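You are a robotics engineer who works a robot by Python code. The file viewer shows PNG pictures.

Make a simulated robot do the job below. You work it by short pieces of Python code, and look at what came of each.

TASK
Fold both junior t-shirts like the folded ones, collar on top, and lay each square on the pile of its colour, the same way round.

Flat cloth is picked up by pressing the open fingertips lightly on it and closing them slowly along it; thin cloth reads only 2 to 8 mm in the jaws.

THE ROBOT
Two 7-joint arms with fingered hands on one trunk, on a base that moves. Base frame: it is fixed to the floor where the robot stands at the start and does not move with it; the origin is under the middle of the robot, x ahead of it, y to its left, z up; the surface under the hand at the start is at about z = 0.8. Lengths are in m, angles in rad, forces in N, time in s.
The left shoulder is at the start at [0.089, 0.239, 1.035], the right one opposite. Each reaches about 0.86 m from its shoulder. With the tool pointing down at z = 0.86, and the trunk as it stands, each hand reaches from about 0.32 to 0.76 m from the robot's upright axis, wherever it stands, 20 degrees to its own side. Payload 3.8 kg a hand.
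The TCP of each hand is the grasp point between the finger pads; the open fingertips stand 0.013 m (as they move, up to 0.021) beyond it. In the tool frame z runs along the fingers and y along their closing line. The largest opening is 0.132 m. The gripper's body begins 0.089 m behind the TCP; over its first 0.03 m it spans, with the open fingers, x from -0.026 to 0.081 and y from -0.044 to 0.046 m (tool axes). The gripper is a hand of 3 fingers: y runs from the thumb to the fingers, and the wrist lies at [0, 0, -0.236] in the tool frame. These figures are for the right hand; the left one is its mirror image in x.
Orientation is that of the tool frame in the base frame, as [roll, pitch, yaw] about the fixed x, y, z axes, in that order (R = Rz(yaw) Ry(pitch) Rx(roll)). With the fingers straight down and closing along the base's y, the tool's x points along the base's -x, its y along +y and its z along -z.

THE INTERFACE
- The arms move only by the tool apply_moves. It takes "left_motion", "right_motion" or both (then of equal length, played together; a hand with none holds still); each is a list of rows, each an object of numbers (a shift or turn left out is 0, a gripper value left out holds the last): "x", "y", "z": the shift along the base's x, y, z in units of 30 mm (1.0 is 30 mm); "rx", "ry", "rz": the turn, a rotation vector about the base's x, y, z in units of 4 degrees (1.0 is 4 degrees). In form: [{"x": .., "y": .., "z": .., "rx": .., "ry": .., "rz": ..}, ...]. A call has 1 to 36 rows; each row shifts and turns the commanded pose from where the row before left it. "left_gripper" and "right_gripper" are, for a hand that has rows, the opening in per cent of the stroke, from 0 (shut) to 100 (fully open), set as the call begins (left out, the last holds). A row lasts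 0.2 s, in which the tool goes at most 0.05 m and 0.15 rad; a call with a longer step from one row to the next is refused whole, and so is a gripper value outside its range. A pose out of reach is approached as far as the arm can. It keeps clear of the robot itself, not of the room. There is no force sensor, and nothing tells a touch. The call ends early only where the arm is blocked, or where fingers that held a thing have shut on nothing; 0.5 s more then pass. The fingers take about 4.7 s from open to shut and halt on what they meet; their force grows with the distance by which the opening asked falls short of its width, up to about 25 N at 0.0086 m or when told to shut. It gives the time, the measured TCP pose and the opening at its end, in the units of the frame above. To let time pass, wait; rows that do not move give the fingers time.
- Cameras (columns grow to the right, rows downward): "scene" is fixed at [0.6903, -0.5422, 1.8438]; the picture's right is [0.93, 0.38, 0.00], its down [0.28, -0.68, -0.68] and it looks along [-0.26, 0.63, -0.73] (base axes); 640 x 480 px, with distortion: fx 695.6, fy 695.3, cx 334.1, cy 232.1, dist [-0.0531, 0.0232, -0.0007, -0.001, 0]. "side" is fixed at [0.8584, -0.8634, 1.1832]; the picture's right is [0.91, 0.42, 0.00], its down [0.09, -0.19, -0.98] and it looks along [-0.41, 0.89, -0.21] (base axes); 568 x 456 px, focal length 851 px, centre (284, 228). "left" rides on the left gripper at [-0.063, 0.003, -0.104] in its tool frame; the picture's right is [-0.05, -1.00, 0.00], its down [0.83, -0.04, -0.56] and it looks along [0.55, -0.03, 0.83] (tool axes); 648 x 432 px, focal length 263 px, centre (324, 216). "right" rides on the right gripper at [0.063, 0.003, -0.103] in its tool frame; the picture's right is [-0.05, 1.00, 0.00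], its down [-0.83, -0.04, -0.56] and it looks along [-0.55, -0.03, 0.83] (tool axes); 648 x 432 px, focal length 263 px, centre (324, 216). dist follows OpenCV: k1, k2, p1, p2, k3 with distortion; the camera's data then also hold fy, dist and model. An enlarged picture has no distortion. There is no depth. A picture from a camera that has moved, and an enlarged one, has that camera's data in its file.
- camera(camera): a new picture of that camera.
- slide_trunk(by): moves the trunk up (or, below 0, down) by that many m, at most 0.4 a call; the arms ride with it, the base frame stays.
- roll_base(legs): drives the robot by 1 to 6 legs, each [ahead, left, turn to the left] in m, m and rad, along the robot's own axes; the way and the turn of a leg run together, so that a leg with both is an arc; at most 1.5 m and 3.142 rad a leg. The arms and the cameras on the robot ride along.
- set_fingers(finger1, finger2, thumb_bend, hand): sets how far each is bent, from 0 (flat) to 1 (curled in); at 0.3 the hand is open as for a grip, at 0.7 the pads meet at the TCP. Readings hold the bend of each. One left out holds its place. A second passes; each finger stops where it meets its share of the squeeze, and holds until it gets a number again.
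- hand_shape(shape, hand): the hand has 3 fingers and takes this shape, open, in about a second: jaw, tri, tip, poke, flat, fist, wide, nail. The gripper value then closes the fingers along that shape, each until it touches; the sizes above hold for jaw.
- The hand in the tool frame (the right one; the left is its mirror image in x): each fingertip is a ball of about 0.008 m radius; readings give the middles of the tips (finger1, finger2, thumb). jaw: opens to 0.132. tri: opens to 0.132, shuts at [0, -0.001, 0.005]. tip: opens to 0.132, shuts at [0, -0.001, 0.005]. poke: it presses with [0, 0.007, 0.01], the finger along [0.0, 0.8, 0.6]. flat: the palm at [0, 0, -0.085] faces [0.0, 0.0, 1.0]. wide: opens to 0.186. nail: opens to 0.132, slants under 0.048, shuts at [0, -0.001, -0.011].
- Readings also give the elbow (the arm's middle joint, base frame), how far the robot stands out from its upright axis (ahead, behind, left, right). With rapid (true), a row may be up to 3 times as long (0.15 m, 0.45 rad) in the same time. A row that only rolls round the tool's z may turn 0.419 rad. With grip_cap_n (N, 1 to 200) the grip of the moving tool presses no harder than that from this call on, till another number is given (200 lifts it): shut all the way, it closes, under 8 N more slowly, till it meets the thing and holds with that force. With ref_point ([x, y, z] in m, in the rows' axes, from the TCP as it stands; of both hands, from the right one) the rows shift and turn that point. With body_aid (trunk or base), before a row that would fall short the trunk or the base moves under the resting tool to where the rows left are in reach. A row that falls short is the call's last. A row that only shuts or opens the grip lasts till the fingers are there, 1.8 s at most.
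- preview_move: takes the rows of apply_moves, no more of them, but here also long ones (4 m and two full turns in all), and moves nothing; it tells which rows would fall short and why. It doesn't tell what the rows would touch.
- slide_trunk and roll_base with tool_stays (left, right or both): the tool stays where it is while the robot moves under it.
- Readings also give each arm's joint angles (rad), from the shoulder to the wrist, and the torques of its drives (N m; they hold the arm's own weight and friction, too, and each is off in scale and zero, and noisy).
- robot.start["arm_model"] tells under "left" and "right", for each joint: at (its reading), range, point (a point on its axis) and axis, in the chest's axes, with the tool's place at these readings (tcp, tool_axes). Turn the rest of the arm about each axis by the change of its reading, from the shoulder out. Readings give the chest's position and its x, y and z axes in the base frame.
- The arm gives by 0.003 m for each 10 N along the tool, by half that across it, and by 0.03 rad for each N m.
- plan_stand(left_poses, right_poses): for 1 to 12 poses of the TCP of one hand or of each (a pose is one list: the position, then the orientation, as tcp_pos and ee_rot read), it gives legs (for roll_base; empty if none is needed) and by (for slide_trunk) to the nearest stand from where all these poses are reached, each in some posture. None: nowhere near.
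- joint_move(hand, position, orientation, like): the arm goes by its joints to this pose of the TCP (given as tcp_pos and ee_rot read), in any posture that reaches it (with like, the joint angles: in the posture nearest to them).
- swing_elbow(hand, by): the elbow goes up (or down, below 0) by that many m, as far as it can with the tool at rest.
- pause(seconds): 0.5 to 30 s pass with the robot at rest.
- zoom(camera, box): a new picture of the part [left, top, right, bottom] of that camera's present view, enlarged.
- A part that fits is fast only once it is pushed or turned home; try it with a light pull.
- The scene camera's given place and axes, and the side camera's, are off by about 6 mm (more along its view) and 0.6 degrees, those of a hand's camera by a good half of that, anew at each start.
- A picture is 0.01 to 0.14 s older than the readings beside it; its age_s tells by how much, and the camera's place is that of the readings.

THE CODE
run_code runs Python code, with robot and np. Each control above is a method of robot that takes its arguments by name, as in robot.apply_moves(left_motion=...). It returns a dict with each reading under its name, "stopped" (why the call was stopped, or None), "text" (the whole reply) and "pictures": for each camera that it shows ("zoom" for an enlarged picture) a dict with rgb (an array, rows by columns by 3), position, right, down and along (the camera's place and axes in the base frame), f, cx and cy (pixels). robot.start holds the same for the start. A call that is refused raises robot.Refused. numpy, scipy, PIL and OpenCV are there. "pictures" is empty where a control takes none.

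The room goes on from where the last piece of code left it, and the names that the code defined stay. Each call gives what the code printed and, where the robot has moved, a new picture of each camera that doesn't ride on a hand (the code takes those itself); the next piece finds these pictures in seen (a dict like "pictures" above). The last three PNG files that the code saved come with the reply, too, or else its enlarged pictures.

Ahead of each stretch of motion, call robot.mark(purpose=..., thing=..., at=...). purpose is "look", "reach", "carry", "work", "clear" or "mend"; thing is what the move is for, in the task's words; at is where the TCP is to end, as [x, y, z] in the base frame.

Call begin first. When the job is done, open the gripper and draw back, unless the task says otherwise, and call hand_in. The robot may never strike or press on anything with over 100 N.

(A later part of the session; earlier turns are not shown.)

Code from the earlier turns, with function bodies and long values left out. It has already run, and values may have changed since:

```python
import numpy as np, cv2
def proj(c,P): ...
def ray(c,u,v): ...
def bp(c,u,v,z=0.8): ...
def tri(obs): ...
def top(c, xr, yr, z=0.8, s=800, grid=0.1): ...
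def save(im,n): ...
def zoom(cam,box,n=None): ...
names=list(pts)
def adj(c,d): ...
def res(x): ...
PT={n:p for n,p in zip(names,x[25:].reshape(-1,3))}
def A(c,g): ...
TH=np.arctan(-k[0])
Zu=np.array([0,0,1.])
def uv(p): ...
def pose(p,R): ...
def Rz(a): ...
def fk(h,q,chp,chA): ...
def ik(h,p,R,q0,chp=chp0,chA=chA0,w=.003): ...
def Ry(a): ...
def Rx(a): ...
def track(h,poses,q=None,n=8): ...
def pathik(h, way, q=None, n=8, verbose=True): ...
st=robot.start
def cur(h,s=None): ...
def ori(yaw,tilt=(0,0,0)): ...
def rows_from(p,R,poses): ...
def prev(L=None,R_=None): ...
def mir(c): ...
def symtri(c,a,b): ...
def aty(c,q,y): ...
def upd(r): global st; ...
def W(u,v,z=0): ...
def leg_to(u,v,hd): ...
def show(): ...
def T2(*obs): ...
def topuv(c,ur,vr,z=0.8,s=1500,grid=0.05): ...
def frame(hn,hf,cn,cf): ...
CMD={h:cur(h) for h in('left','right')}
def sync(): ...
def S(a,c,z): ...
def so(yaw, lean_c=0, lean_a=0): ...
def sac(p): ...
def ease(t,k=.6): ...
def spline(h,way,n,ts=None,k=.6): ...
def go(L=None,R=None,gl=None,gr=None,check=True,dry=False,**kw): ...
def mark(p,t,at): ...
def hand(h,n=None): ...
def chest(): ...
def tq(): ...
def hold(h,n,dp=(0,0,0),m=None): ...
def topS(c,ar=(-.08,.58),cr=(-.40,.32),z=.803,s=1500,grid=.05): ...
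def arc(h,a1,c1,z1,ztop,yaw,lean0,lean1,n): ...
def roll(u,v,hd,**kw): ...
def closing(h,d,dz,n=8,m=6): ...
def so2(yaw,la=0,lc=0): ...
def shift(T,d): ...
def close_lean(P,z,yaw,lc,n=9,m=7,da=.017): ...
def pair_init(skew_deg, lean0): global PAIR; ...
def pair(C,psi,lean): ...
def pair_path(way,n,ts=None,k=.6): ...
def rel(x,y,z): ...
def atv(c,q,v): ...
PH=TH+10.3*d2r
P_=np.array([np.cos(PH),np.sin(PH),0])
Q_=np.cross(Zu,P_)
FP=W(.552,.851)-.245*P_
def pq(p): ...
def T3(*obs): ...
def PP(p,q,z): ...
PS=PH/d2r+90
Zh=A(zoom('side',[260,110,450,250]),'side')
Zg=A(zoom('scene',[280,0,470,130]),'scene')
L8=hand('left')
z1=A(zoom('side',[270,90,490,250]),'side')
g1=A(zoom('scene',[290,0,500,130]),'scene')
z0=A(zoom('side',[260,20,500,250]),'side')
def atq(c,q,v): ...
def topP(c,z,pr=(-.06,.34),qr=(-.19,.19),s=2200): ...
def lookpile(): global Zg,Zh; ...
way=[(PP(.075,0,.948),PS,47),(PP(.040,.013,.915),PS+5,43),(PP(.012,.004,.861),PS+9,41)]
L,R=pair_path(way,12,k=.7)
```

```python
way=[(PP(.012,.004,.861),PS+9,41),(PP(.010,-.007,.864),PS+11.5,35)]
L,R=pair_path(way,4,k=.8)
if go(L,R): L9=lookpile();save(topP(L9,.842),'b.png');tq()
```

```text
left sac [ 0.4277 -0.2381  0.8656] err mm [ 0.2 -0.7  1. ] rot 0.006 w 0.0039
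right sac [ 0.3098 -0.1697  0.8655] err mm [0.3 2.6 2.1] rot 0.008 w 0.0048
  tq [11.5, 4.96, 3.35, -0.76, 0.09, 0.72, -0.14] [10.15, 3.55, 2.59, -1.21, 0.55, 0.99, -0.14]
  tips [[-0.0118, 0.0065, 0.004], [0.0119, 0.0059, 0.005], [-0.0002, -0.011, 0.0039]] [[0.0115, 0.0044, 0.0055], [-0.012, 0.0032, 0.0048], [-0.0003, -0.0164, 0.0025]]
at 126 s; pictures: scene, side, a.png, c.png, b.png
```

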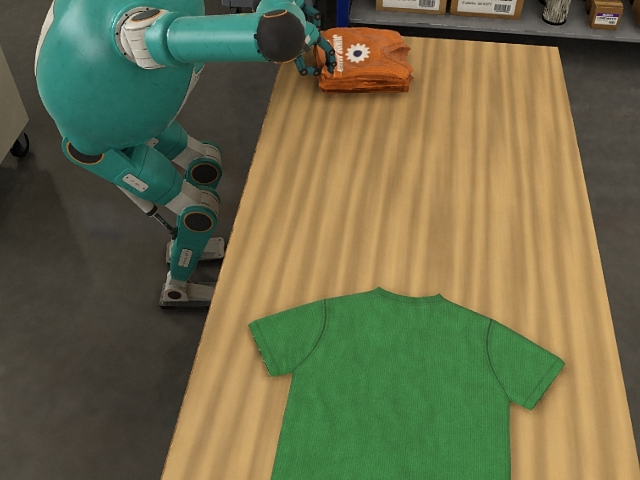

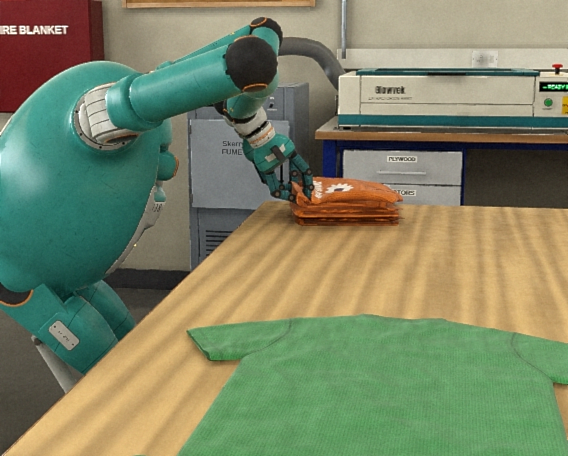

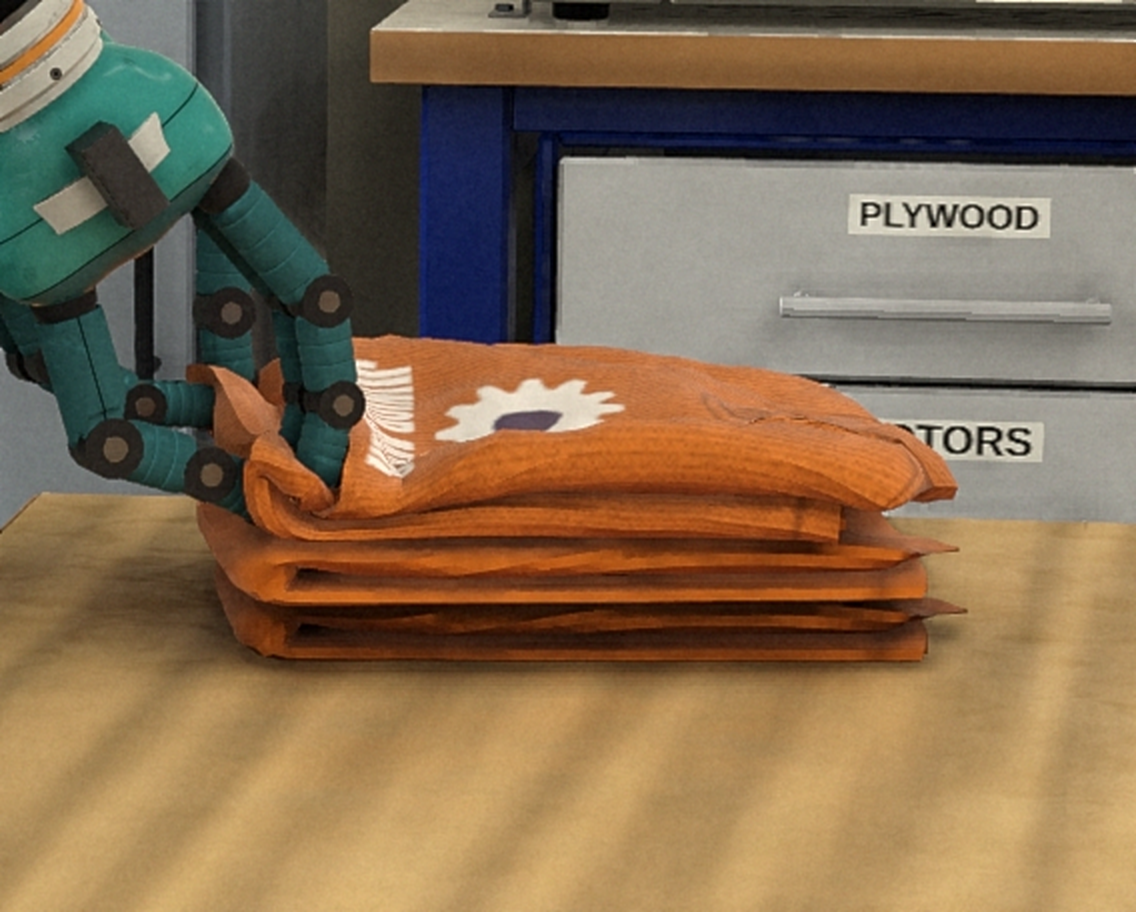

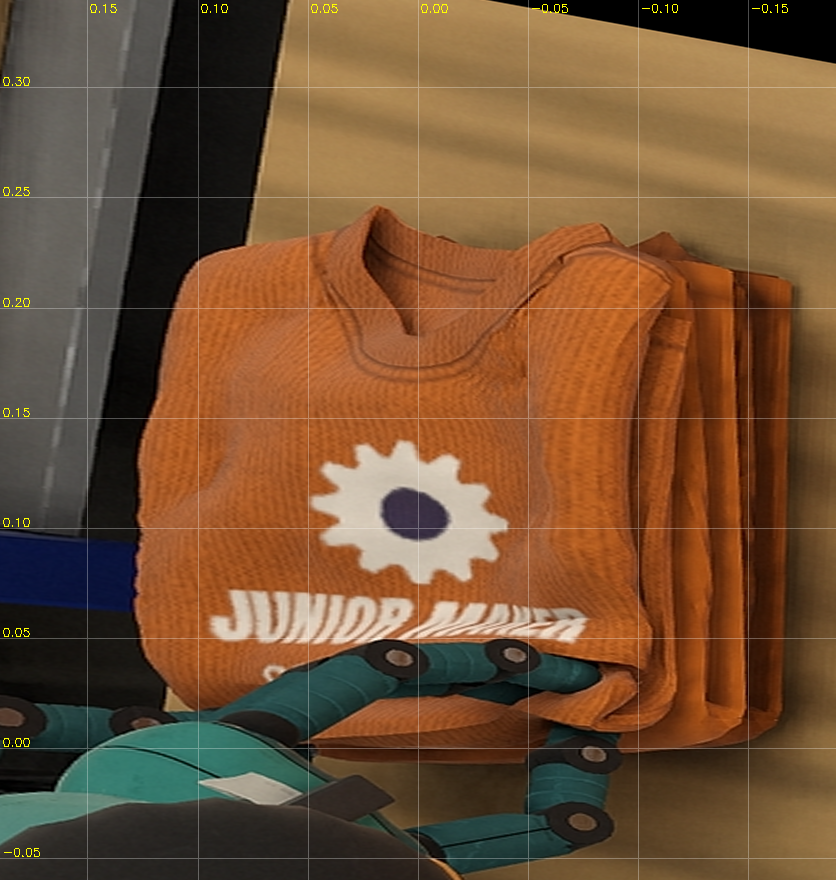

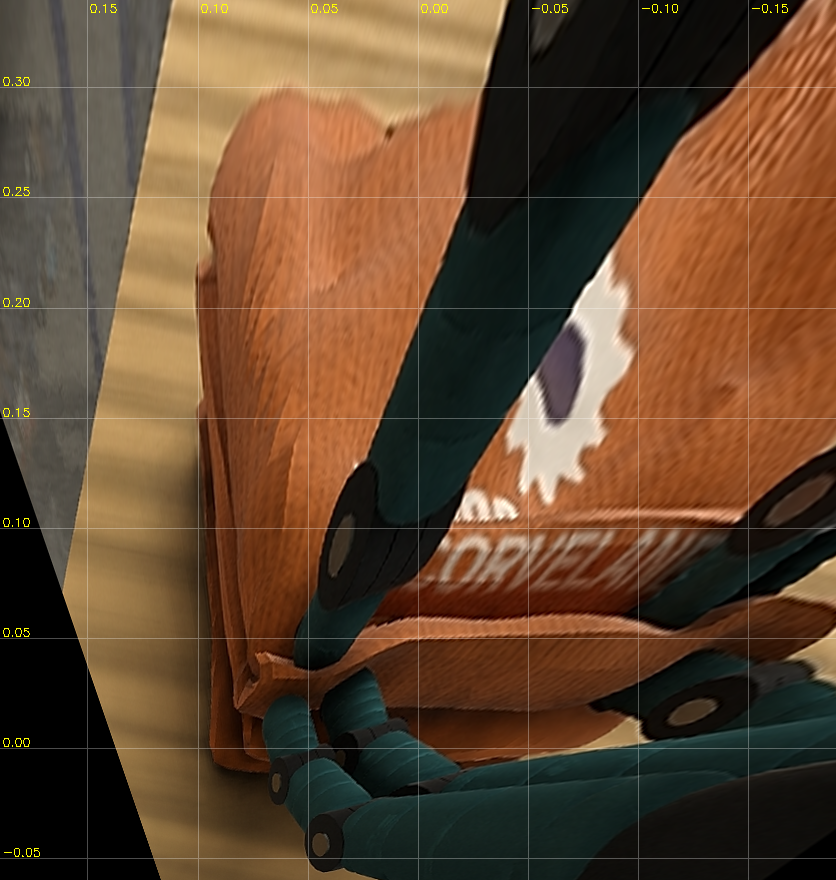

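```python
way=[(PP(.010,-.007,.864),PS+11.5,35),(PP(.005,-.008,.872),PS+10,29),(PP(-.018,-.010,.873),PS+6,17),(PP(-.052,-.012,.876),PS+3,8)]
L,R=pair_path(way,12,ts=[.33,.66,1],k=.4)
mark('clear','orange t-shirt',L[-1][0])
if go(L,R,26,26): L9=lookpile()
```

```text
left sac [ 0.4073 -0.2854  0.8762] err mm [0.2 0.2 0.7] rot 0.005 w 0.0351
right sac [ 0.2774 -0.2364  0.8762] err mm [-0.2  0.1 -0.3] rot 0.002 w 0.0349
at 129 s; pictures: scene, side, a.png, c.png, b.png
```

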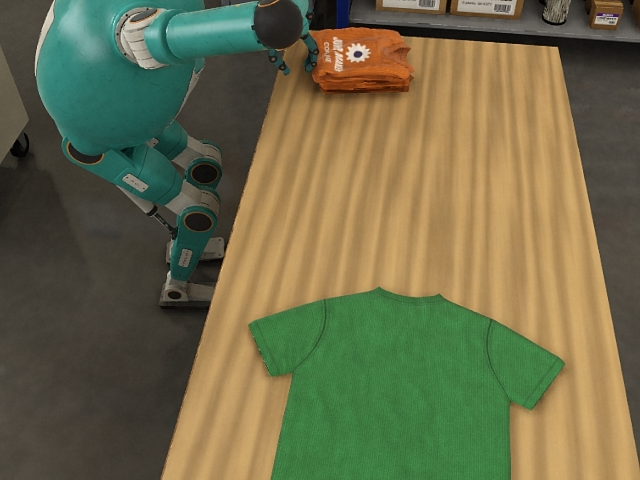

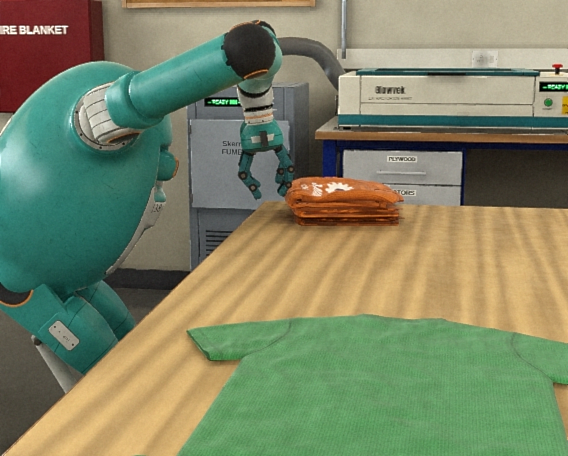

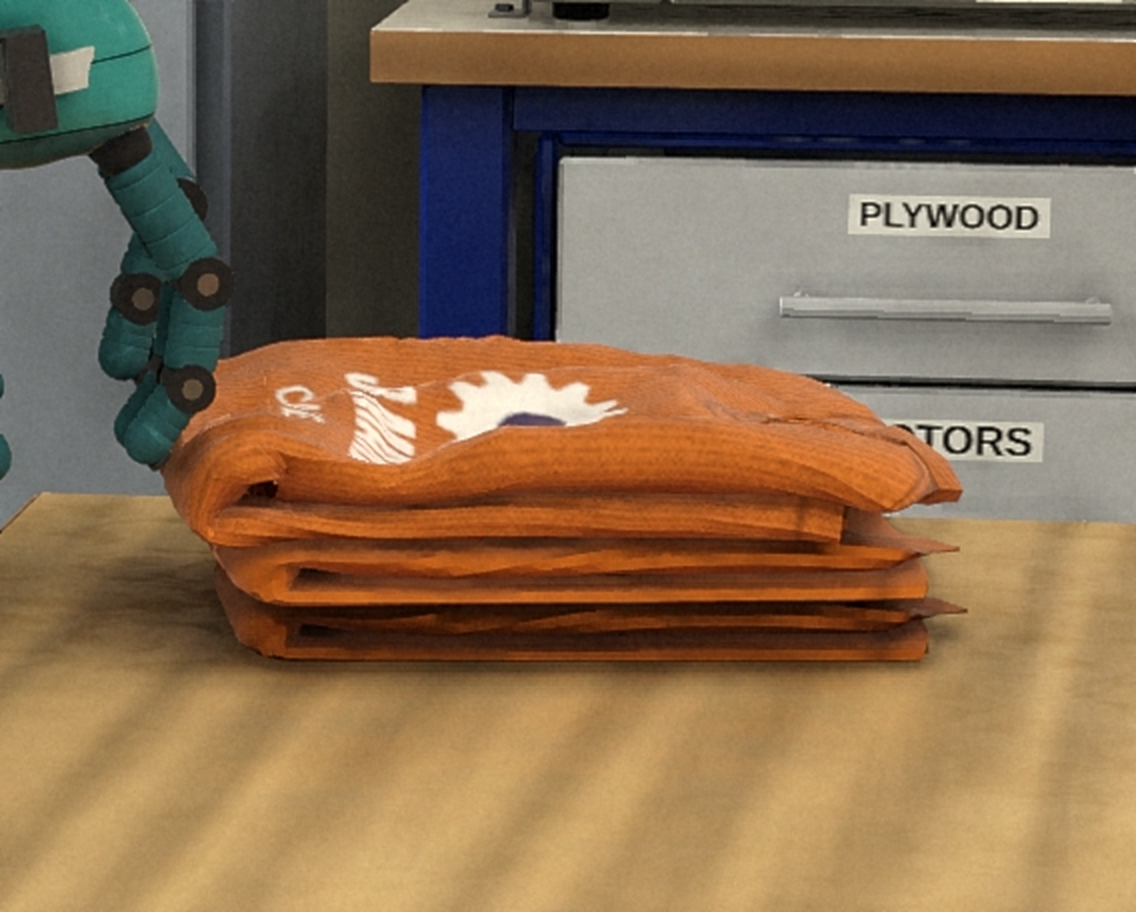

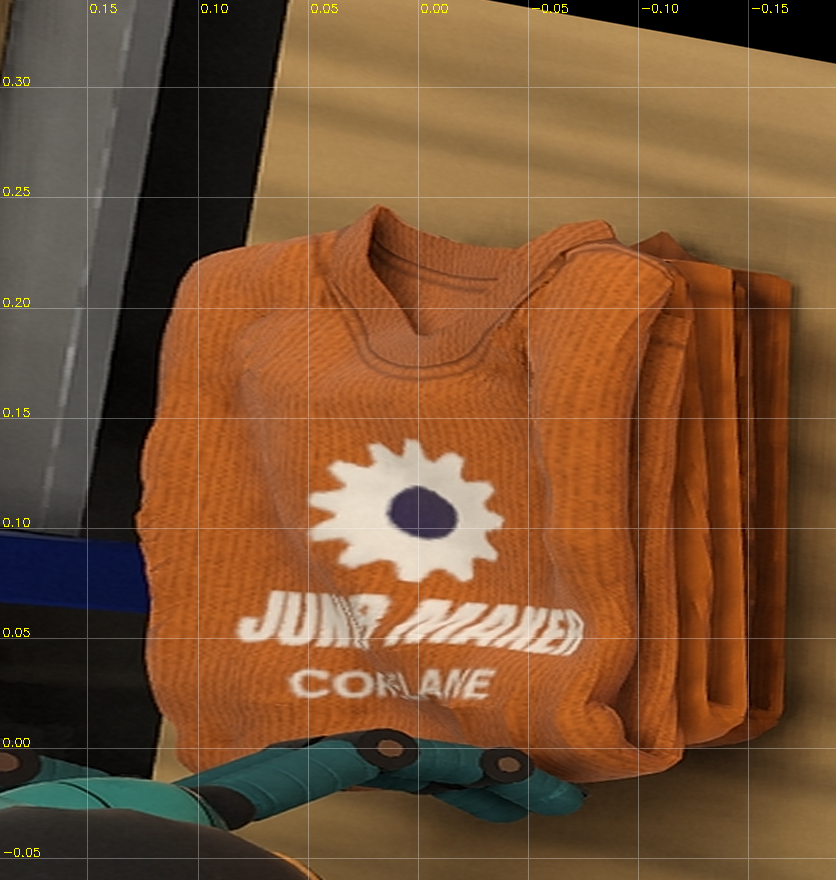

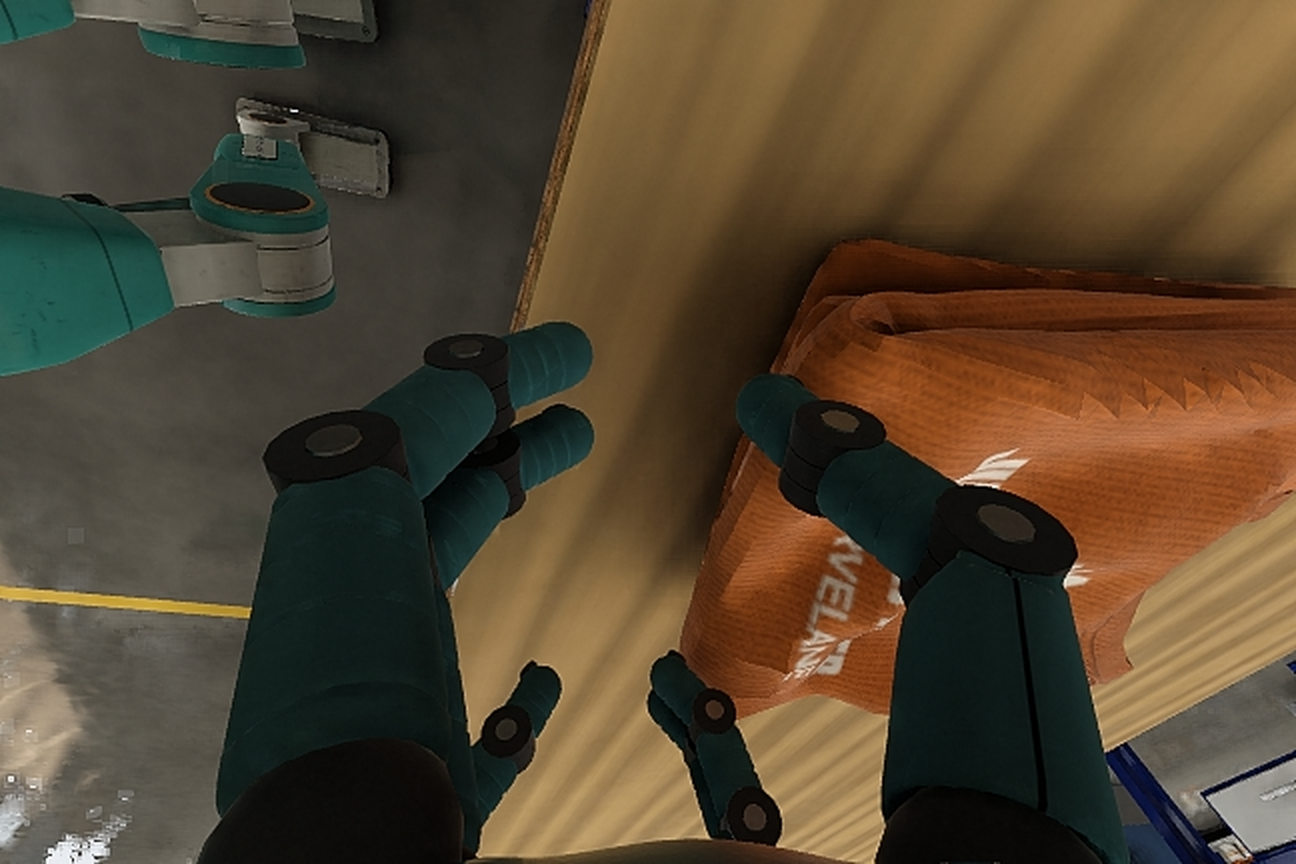

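```python
Zg=A(zoom('scene',[295,10,435,115],'a.png'),'scene');Zh=A(zoom('side',[275,160,415,240],'b.png'),'side')
R9=hand('right','c.png')
```

```text
at 129 s; pictures: a.png, b.png, c.png
```

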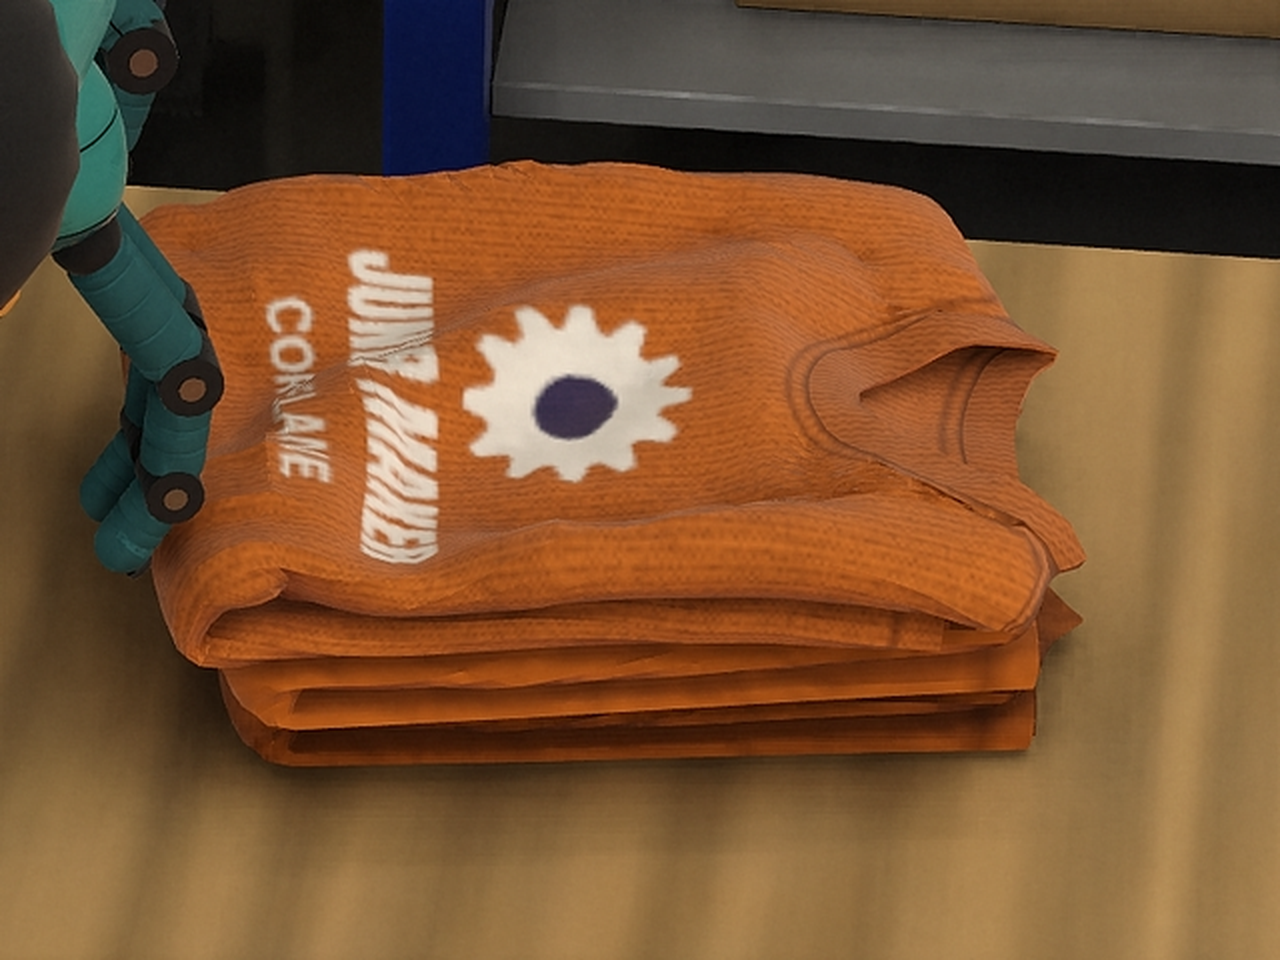

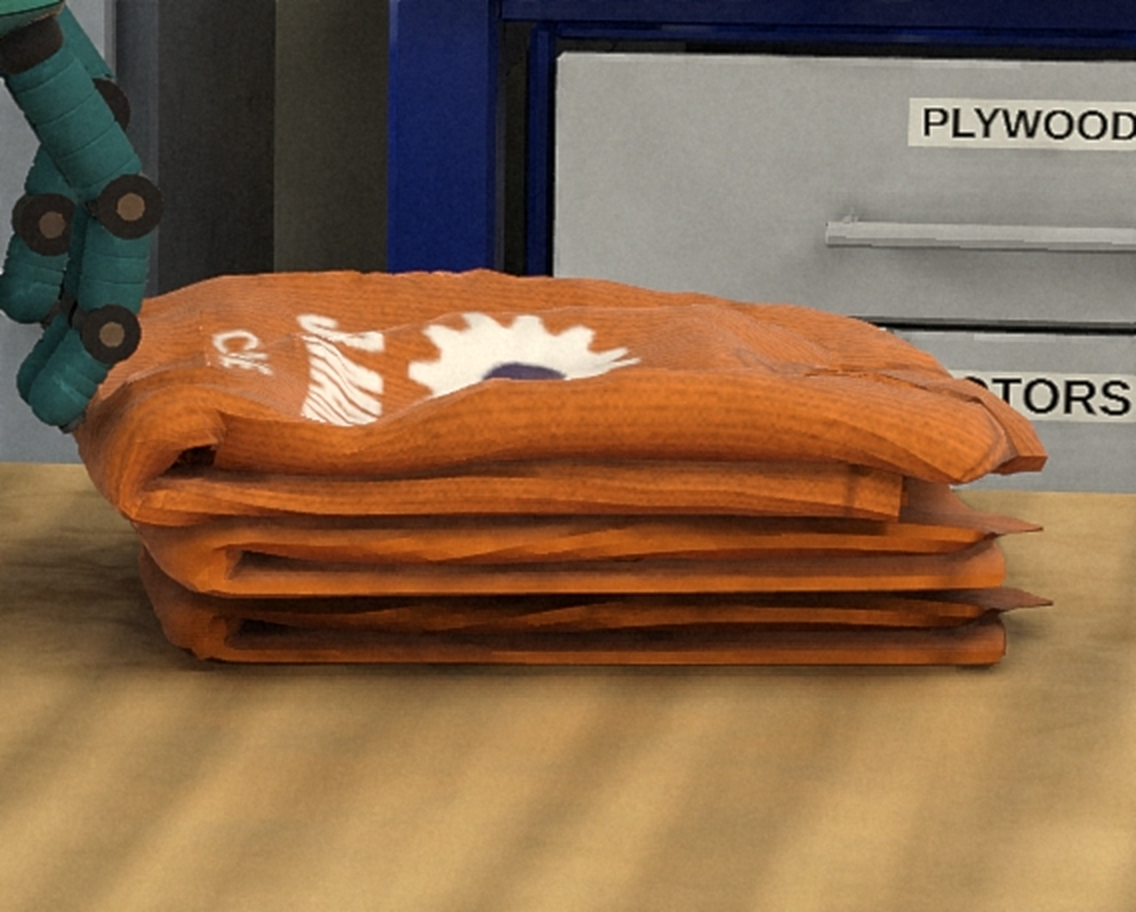

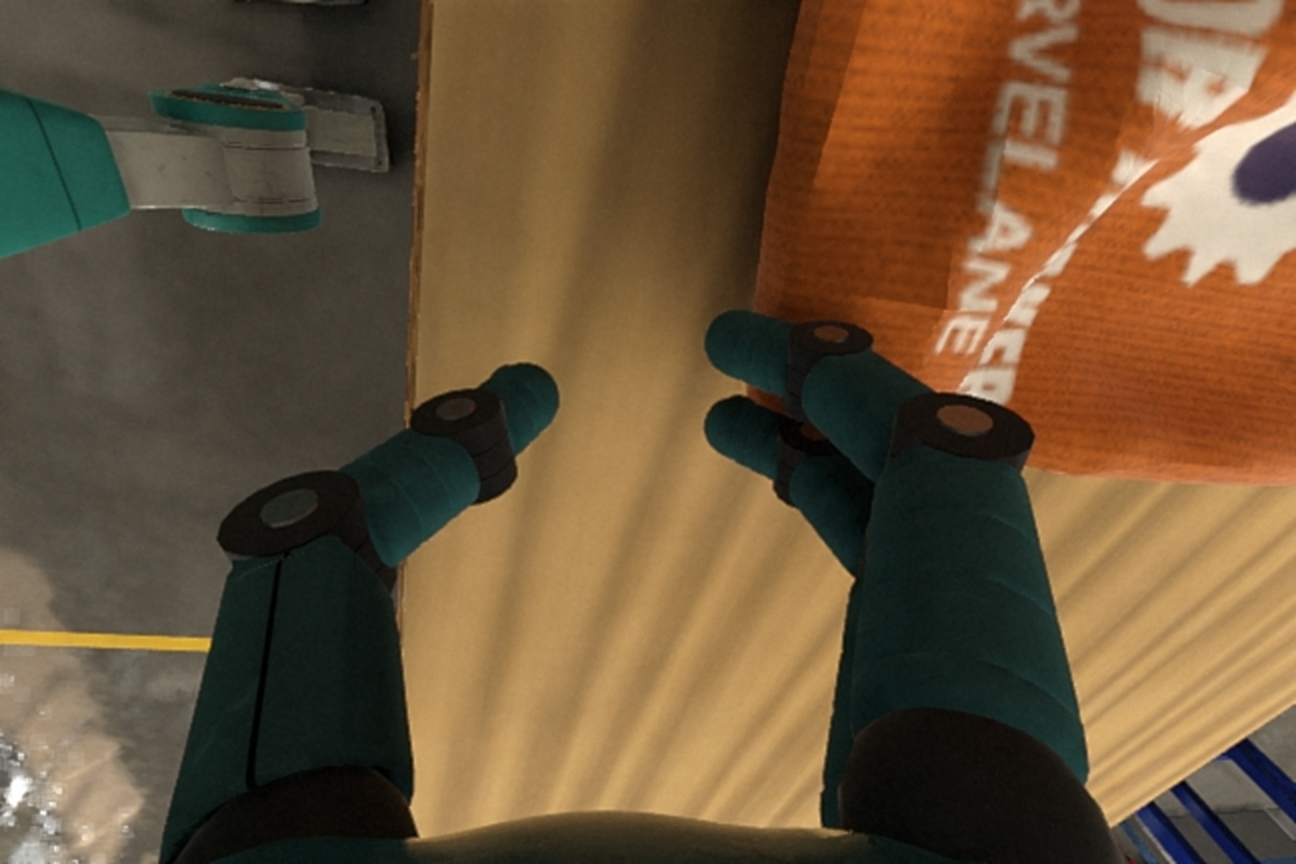

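```python
FPo,PHo=FP.copy(),PH
cg=PT['g_ap_f']-PT['g_ap_n'];cg[2]=0;cg/=np.linalg.norm(cg);c_=cg;a_=np.cross(Zu,c_)
O=(PT['g_ap_f']+PT['g_ap_n'])/2-.29*a_;O[2]=0
for n in names:
    if n[0]=='g':print(n,sac(PT[n]))
bu,bv=-0.075,-0.168
hdn=st['robot x, y, heading'][2]
def torel(p,R):
    # pose that rides to (p,R) when the base has gone to (bu,bv,TH)
    bx,by,h=st['robot x, y, heading'];M=Rz(h-TH)
    return np.array([bx,by,0])+M@(p-W(bu,bv)),M@R
tl=torel(S(.357,-.243,.95),so(90));tr=torel(S(.03,-.163,.95),so(-90))
L=spline('left',[(CMD['left'][0]+np.array([0,0,.04])-.008*P_,CMD['left'][1]),tl],9)
R=spline('right',[(CMD['right'][0]+np.array([0,0,.04])-.006*P_-.015*Q_,CMD['right'][1]),tr],9)
mark('reach','green t-shirt',S(.357,-.243,.815))
if go(L,R):
    roll(bu,bv,TH)
    for h in CMD: print(h,sac(CMD[h][0]))
    La=hand('left','a.png');Ra=hand('right','b.png');zoom('scene',[295,10,435,115],'c.png')
```

```text
g_st_n [ 0.3753 -0.2834  0.8008]
g_sb_n [ 0.2756 -0.2201  0.801 ]
g_ap_n [ 0.29   -0.1852  0.7996]
g_ap_f [0.29   0.1852 0.8005]
g_sb_f [0.2779 0.222  0.8008]
g_st_f [0.3774 0.2839 0.8006]
g_sh_n [ 0.4565 -0.1557  0.8005]
g_sh_f [0.4553 0.1549 0.8011]
g_c_n [ 0.5004 -0.0565  0.8007]
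g_c_f [0.501  0.0567 0.8006]
g_hem_f [6.000e-04 1.835e-01 8.006e-01]
left sac [ 1.3233 -0.3573  0.9498] err mm [-0.6 -0.1 -0.2] rot 0.001 w 0.0351
right sac [ 1.0162 -0.2203  0.9508] err mm [-0.1  0.7  0.8] rot 0.006 w 0.0349
t 140.0 base uv [-0.0733 -0.1886] hd -0.5 chest [0.0233, -0.1889, 1.0428]
left uv [ 0.3297 -0.0383  0.9504] w 0.0351 q [2.508, 1.321, -1.58, 2.155, -1.107, 1.491, 1.283] tips [[-0.0121, 0.0243, 0.0051], [0.0121, 0.0249, 0.0043], [0.0002, -0.027, 0.0043]]
right uv [ 0.3959 -0.3677  0.9505] w 0.0349 q [2.402, 1.297, -1.541, 1.92, -1.173, 1.564, -1.991] tips [[0.0119, 0.0261, 0.005], [-0.012, 0.0266, 0.0045], [0.0002, -0.0262, 0.0041]]
left [ 0.336  -0.2435  0.9504]
right [ 0.0092 -0.1657  0.9505]
at 140 s; pictures: scene, side, a.png, b.png, c.png
```

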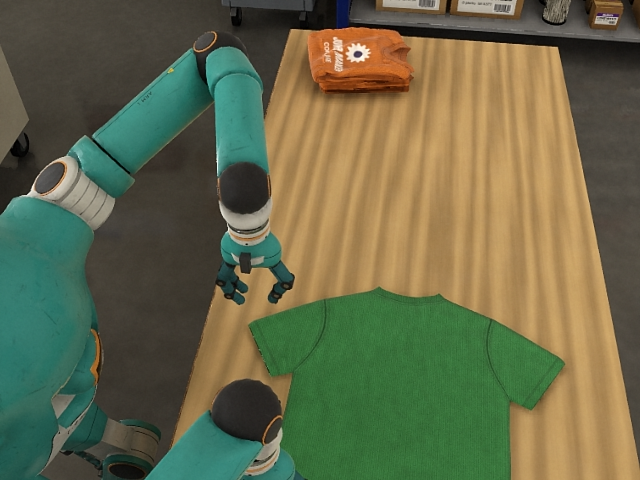

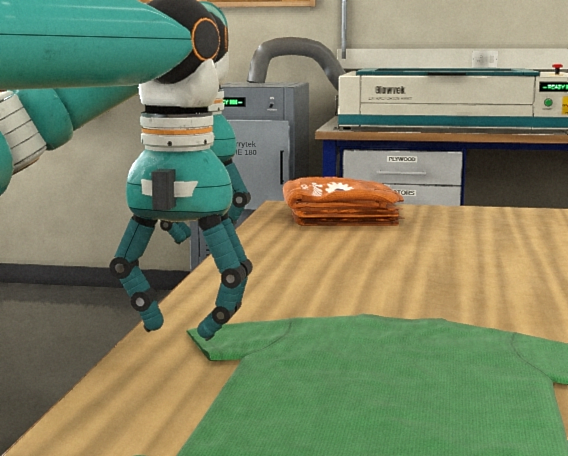

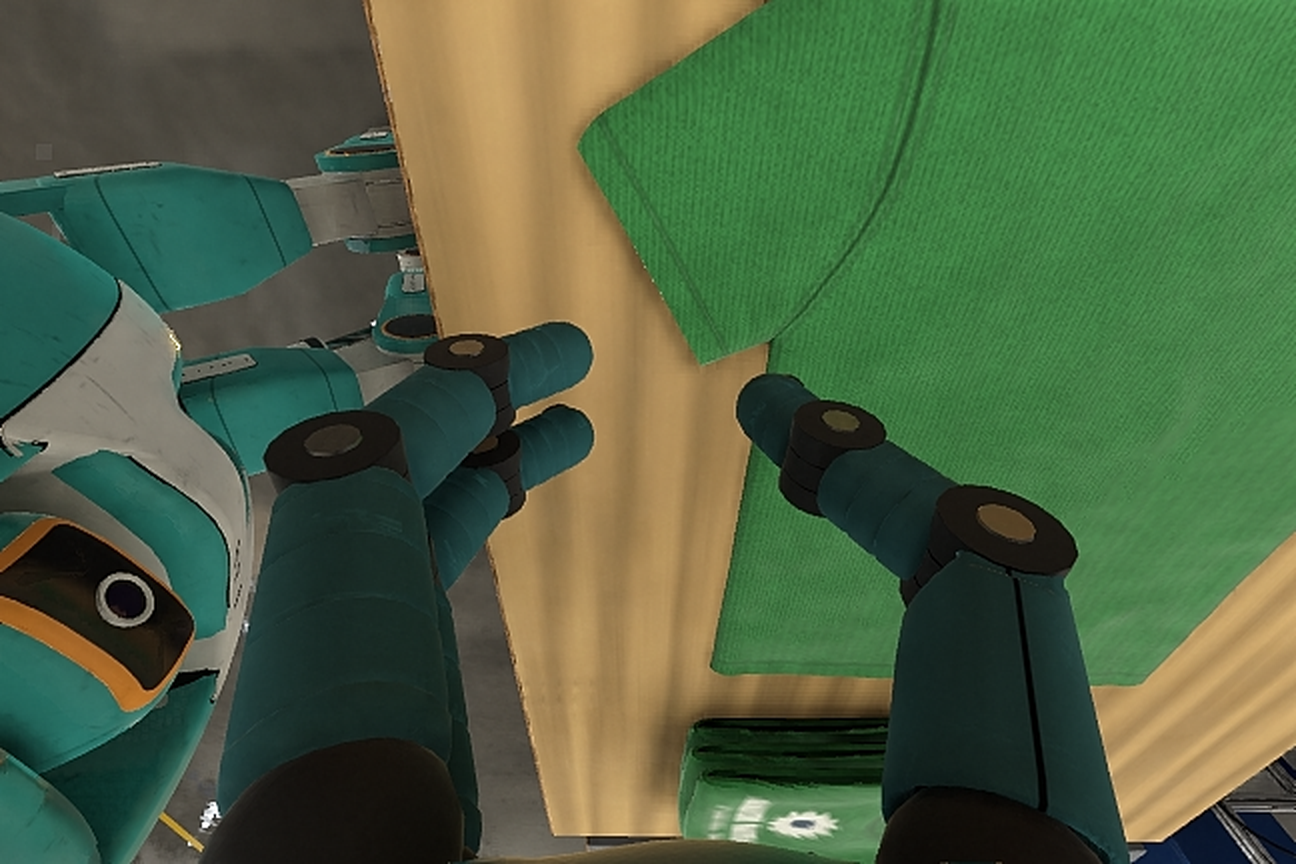

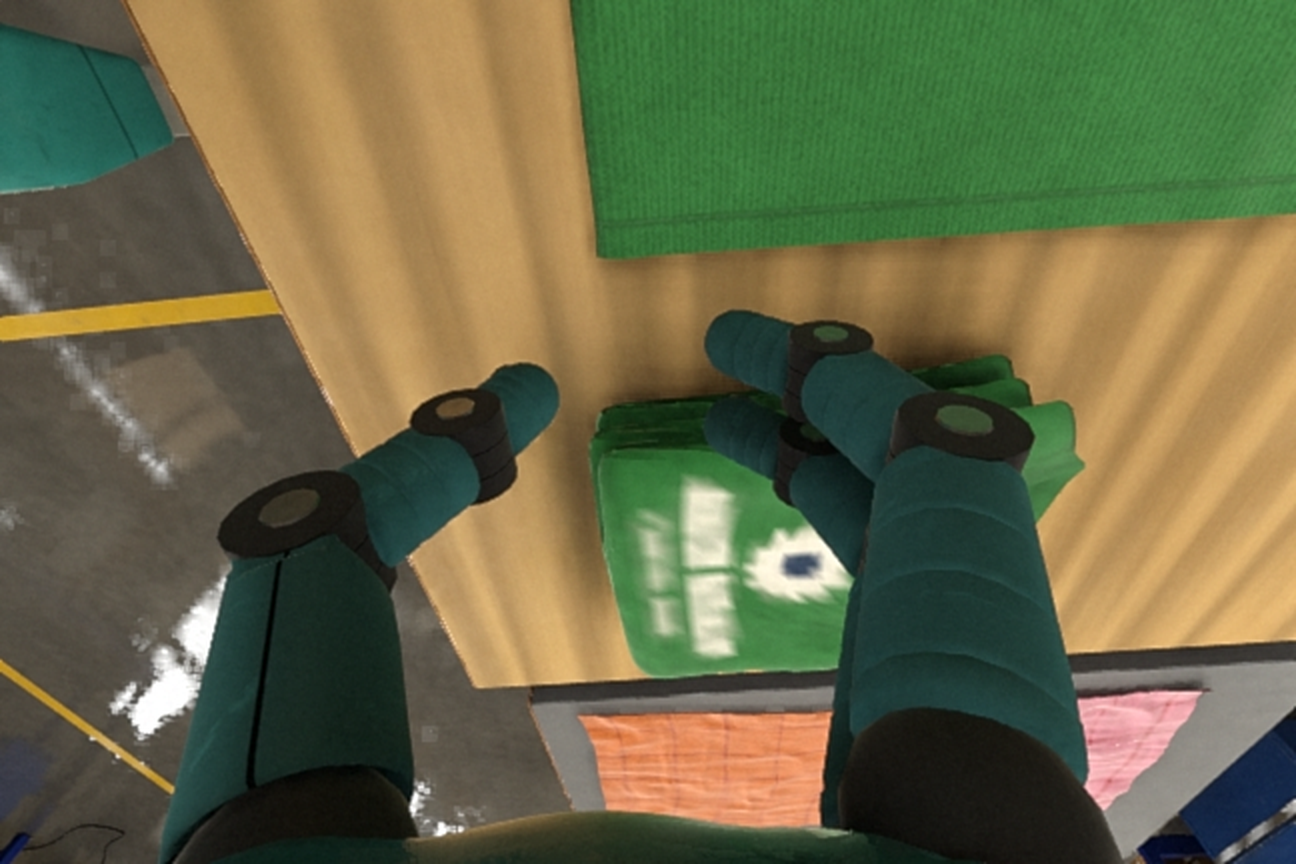

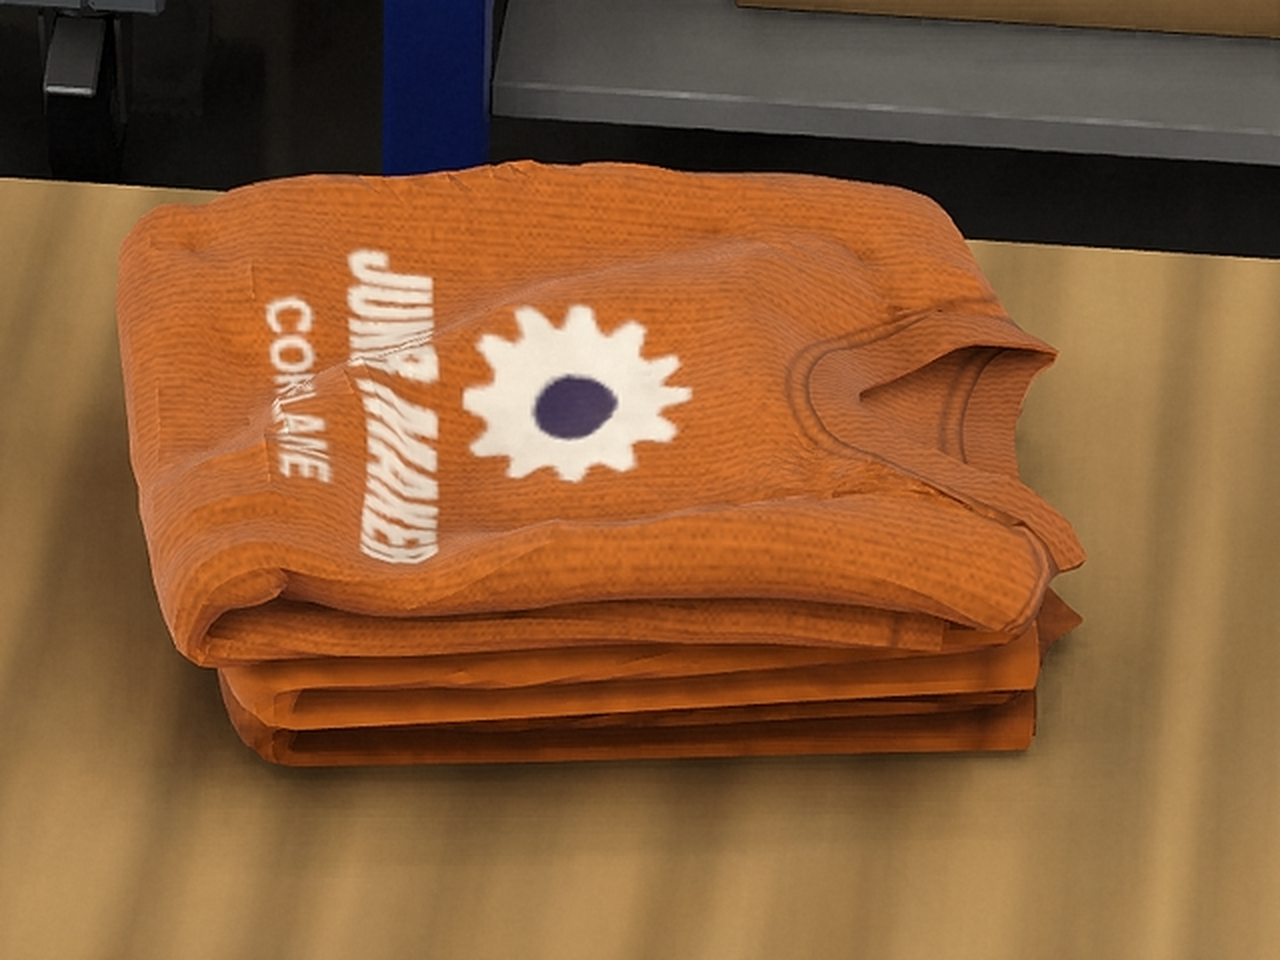

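```python
for n,c,q in [('st',La,(578,148)),('sb',La,(702,365)),('ap',La,(770,341)),('hem',La,(712,672)),('hem',Ra,(598,258)),('hem2',Ra,(1290,214)),('edge',Ra,(572,2))]:
    print(n,sac(bp(c,q[0]/2,q[1]/2,.801)))
print('logo',T2((La,803,824),(Ra,801,564)))
print('pile base',[uv(bp(Ra,a/2,b/2,.803)) for a,b in[(603,408),(1003,356)]],'table corner',uv(bp(Ra,475/2,688/2,.798)),'other',uv(bp(Ra,530/2,690/2,.798)))
save(topuv(Ra,(.15,.75),(-.85,-.25),z=.855,s=1500),'a.png')
```

```text
st [ 0.3743 -0.2745  0.801 ]
sb [ 0.2749 -0.2115  0.801 ]
ap [ 0.2902 -0.1777  0.801 ]
hem [-0.0056 -0.1747  0.801 ]
hem [ 0.004  -0.1885  0.801 ]
hem2 [0.0061 0.1259 0.801 ]
edge [ 0.0981 -0.188   0.801 ]
logo (array([ 0.4694, -0.5285,  0.8561]), [[-2.3, 0.1], [3.7, -0.7]])
pile base [array([ 0.3642, -0.4531,  0.803 ]), array([ 0.5764, -0.4408,  0.803 ])] table corner [ 0.2141 -0.7263  0.798 ] other [ 0.2608 -0.7338  0.798 ]
at 140 s; pictures: a.png
```

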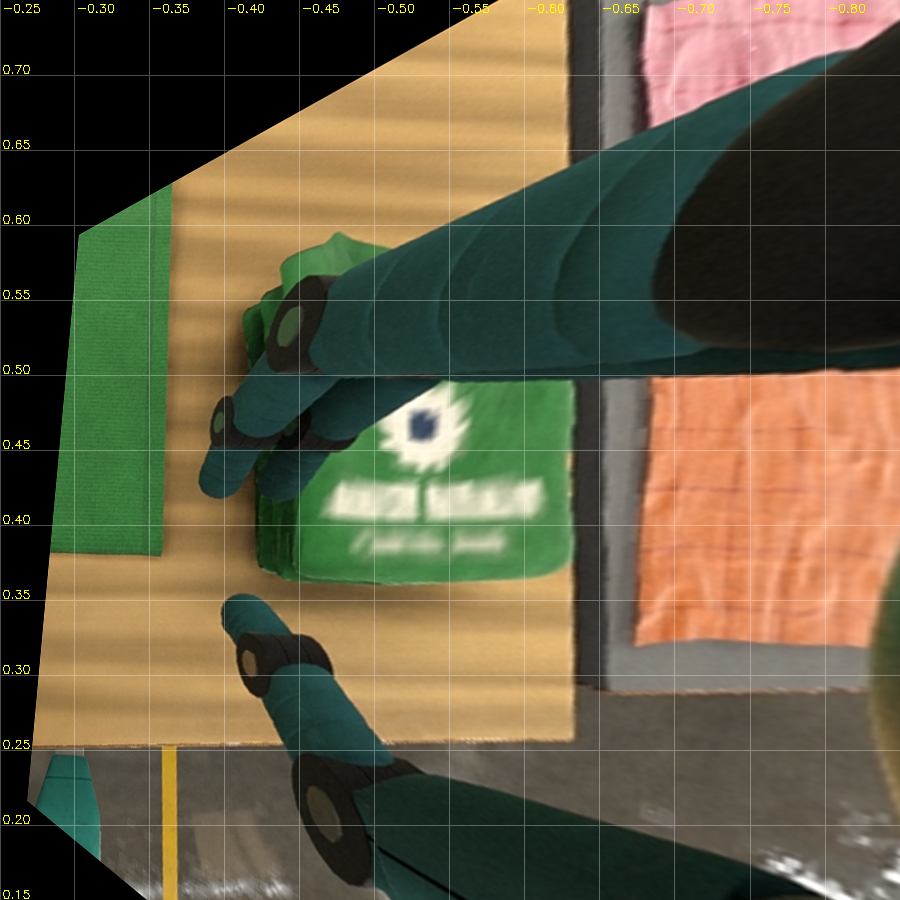

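```python
GL=(.356,-.2445);GR=(.032,-.171)
mark('reach','green t-shirt',S(*GL,.812))
L=spline('left',[(S(GL[0]-.003,GL[1],.88),so(90)),(S(*GL,.835),so(90)),(S(*GL,.8122),so(90))],10,ts=[.42,.75,1],k=.9)
R=spline('right',[(S(GR[0]-.003,GR[1],.88),so(-90)),(S(*GR,.837),so(-90)),(S(*GR,.8148),so(-90))],10,ts=[.42,.75,1],k=.9)
if go(L,R):
    tq();hand('left','b.png');hand('right','c.png')
```

```text
left sac [ 0.3563 -0.2443  0.814 ] err mm [0.2 0.3 1.8] rot 0.004 w 0.0351
right sac [ 0.0331 -0.171   0.8171] err mm [-0.2  1.   2.3] rot 0.01 w 0.0349
  tq [10.08, 2.18, 3.61, 0.26, 0.2, -0.27, -0.18] [11.54, 2.03, 4.1, -0.26, 0.3, -0.08, 0.03]
  tips [[-0.0121, 0.0243, 0.0051], [0.0121, 0.0249, 0.0043], [-0.0009, -0.0254, 0.0043]] [[0.0122, 0.0245, 0.005], [-0.0125, 0.0254, 0.005], [0.0002, -0.0262, 0.0041]]
at 142 s; pictures: scene, side, b.png, c.png
```

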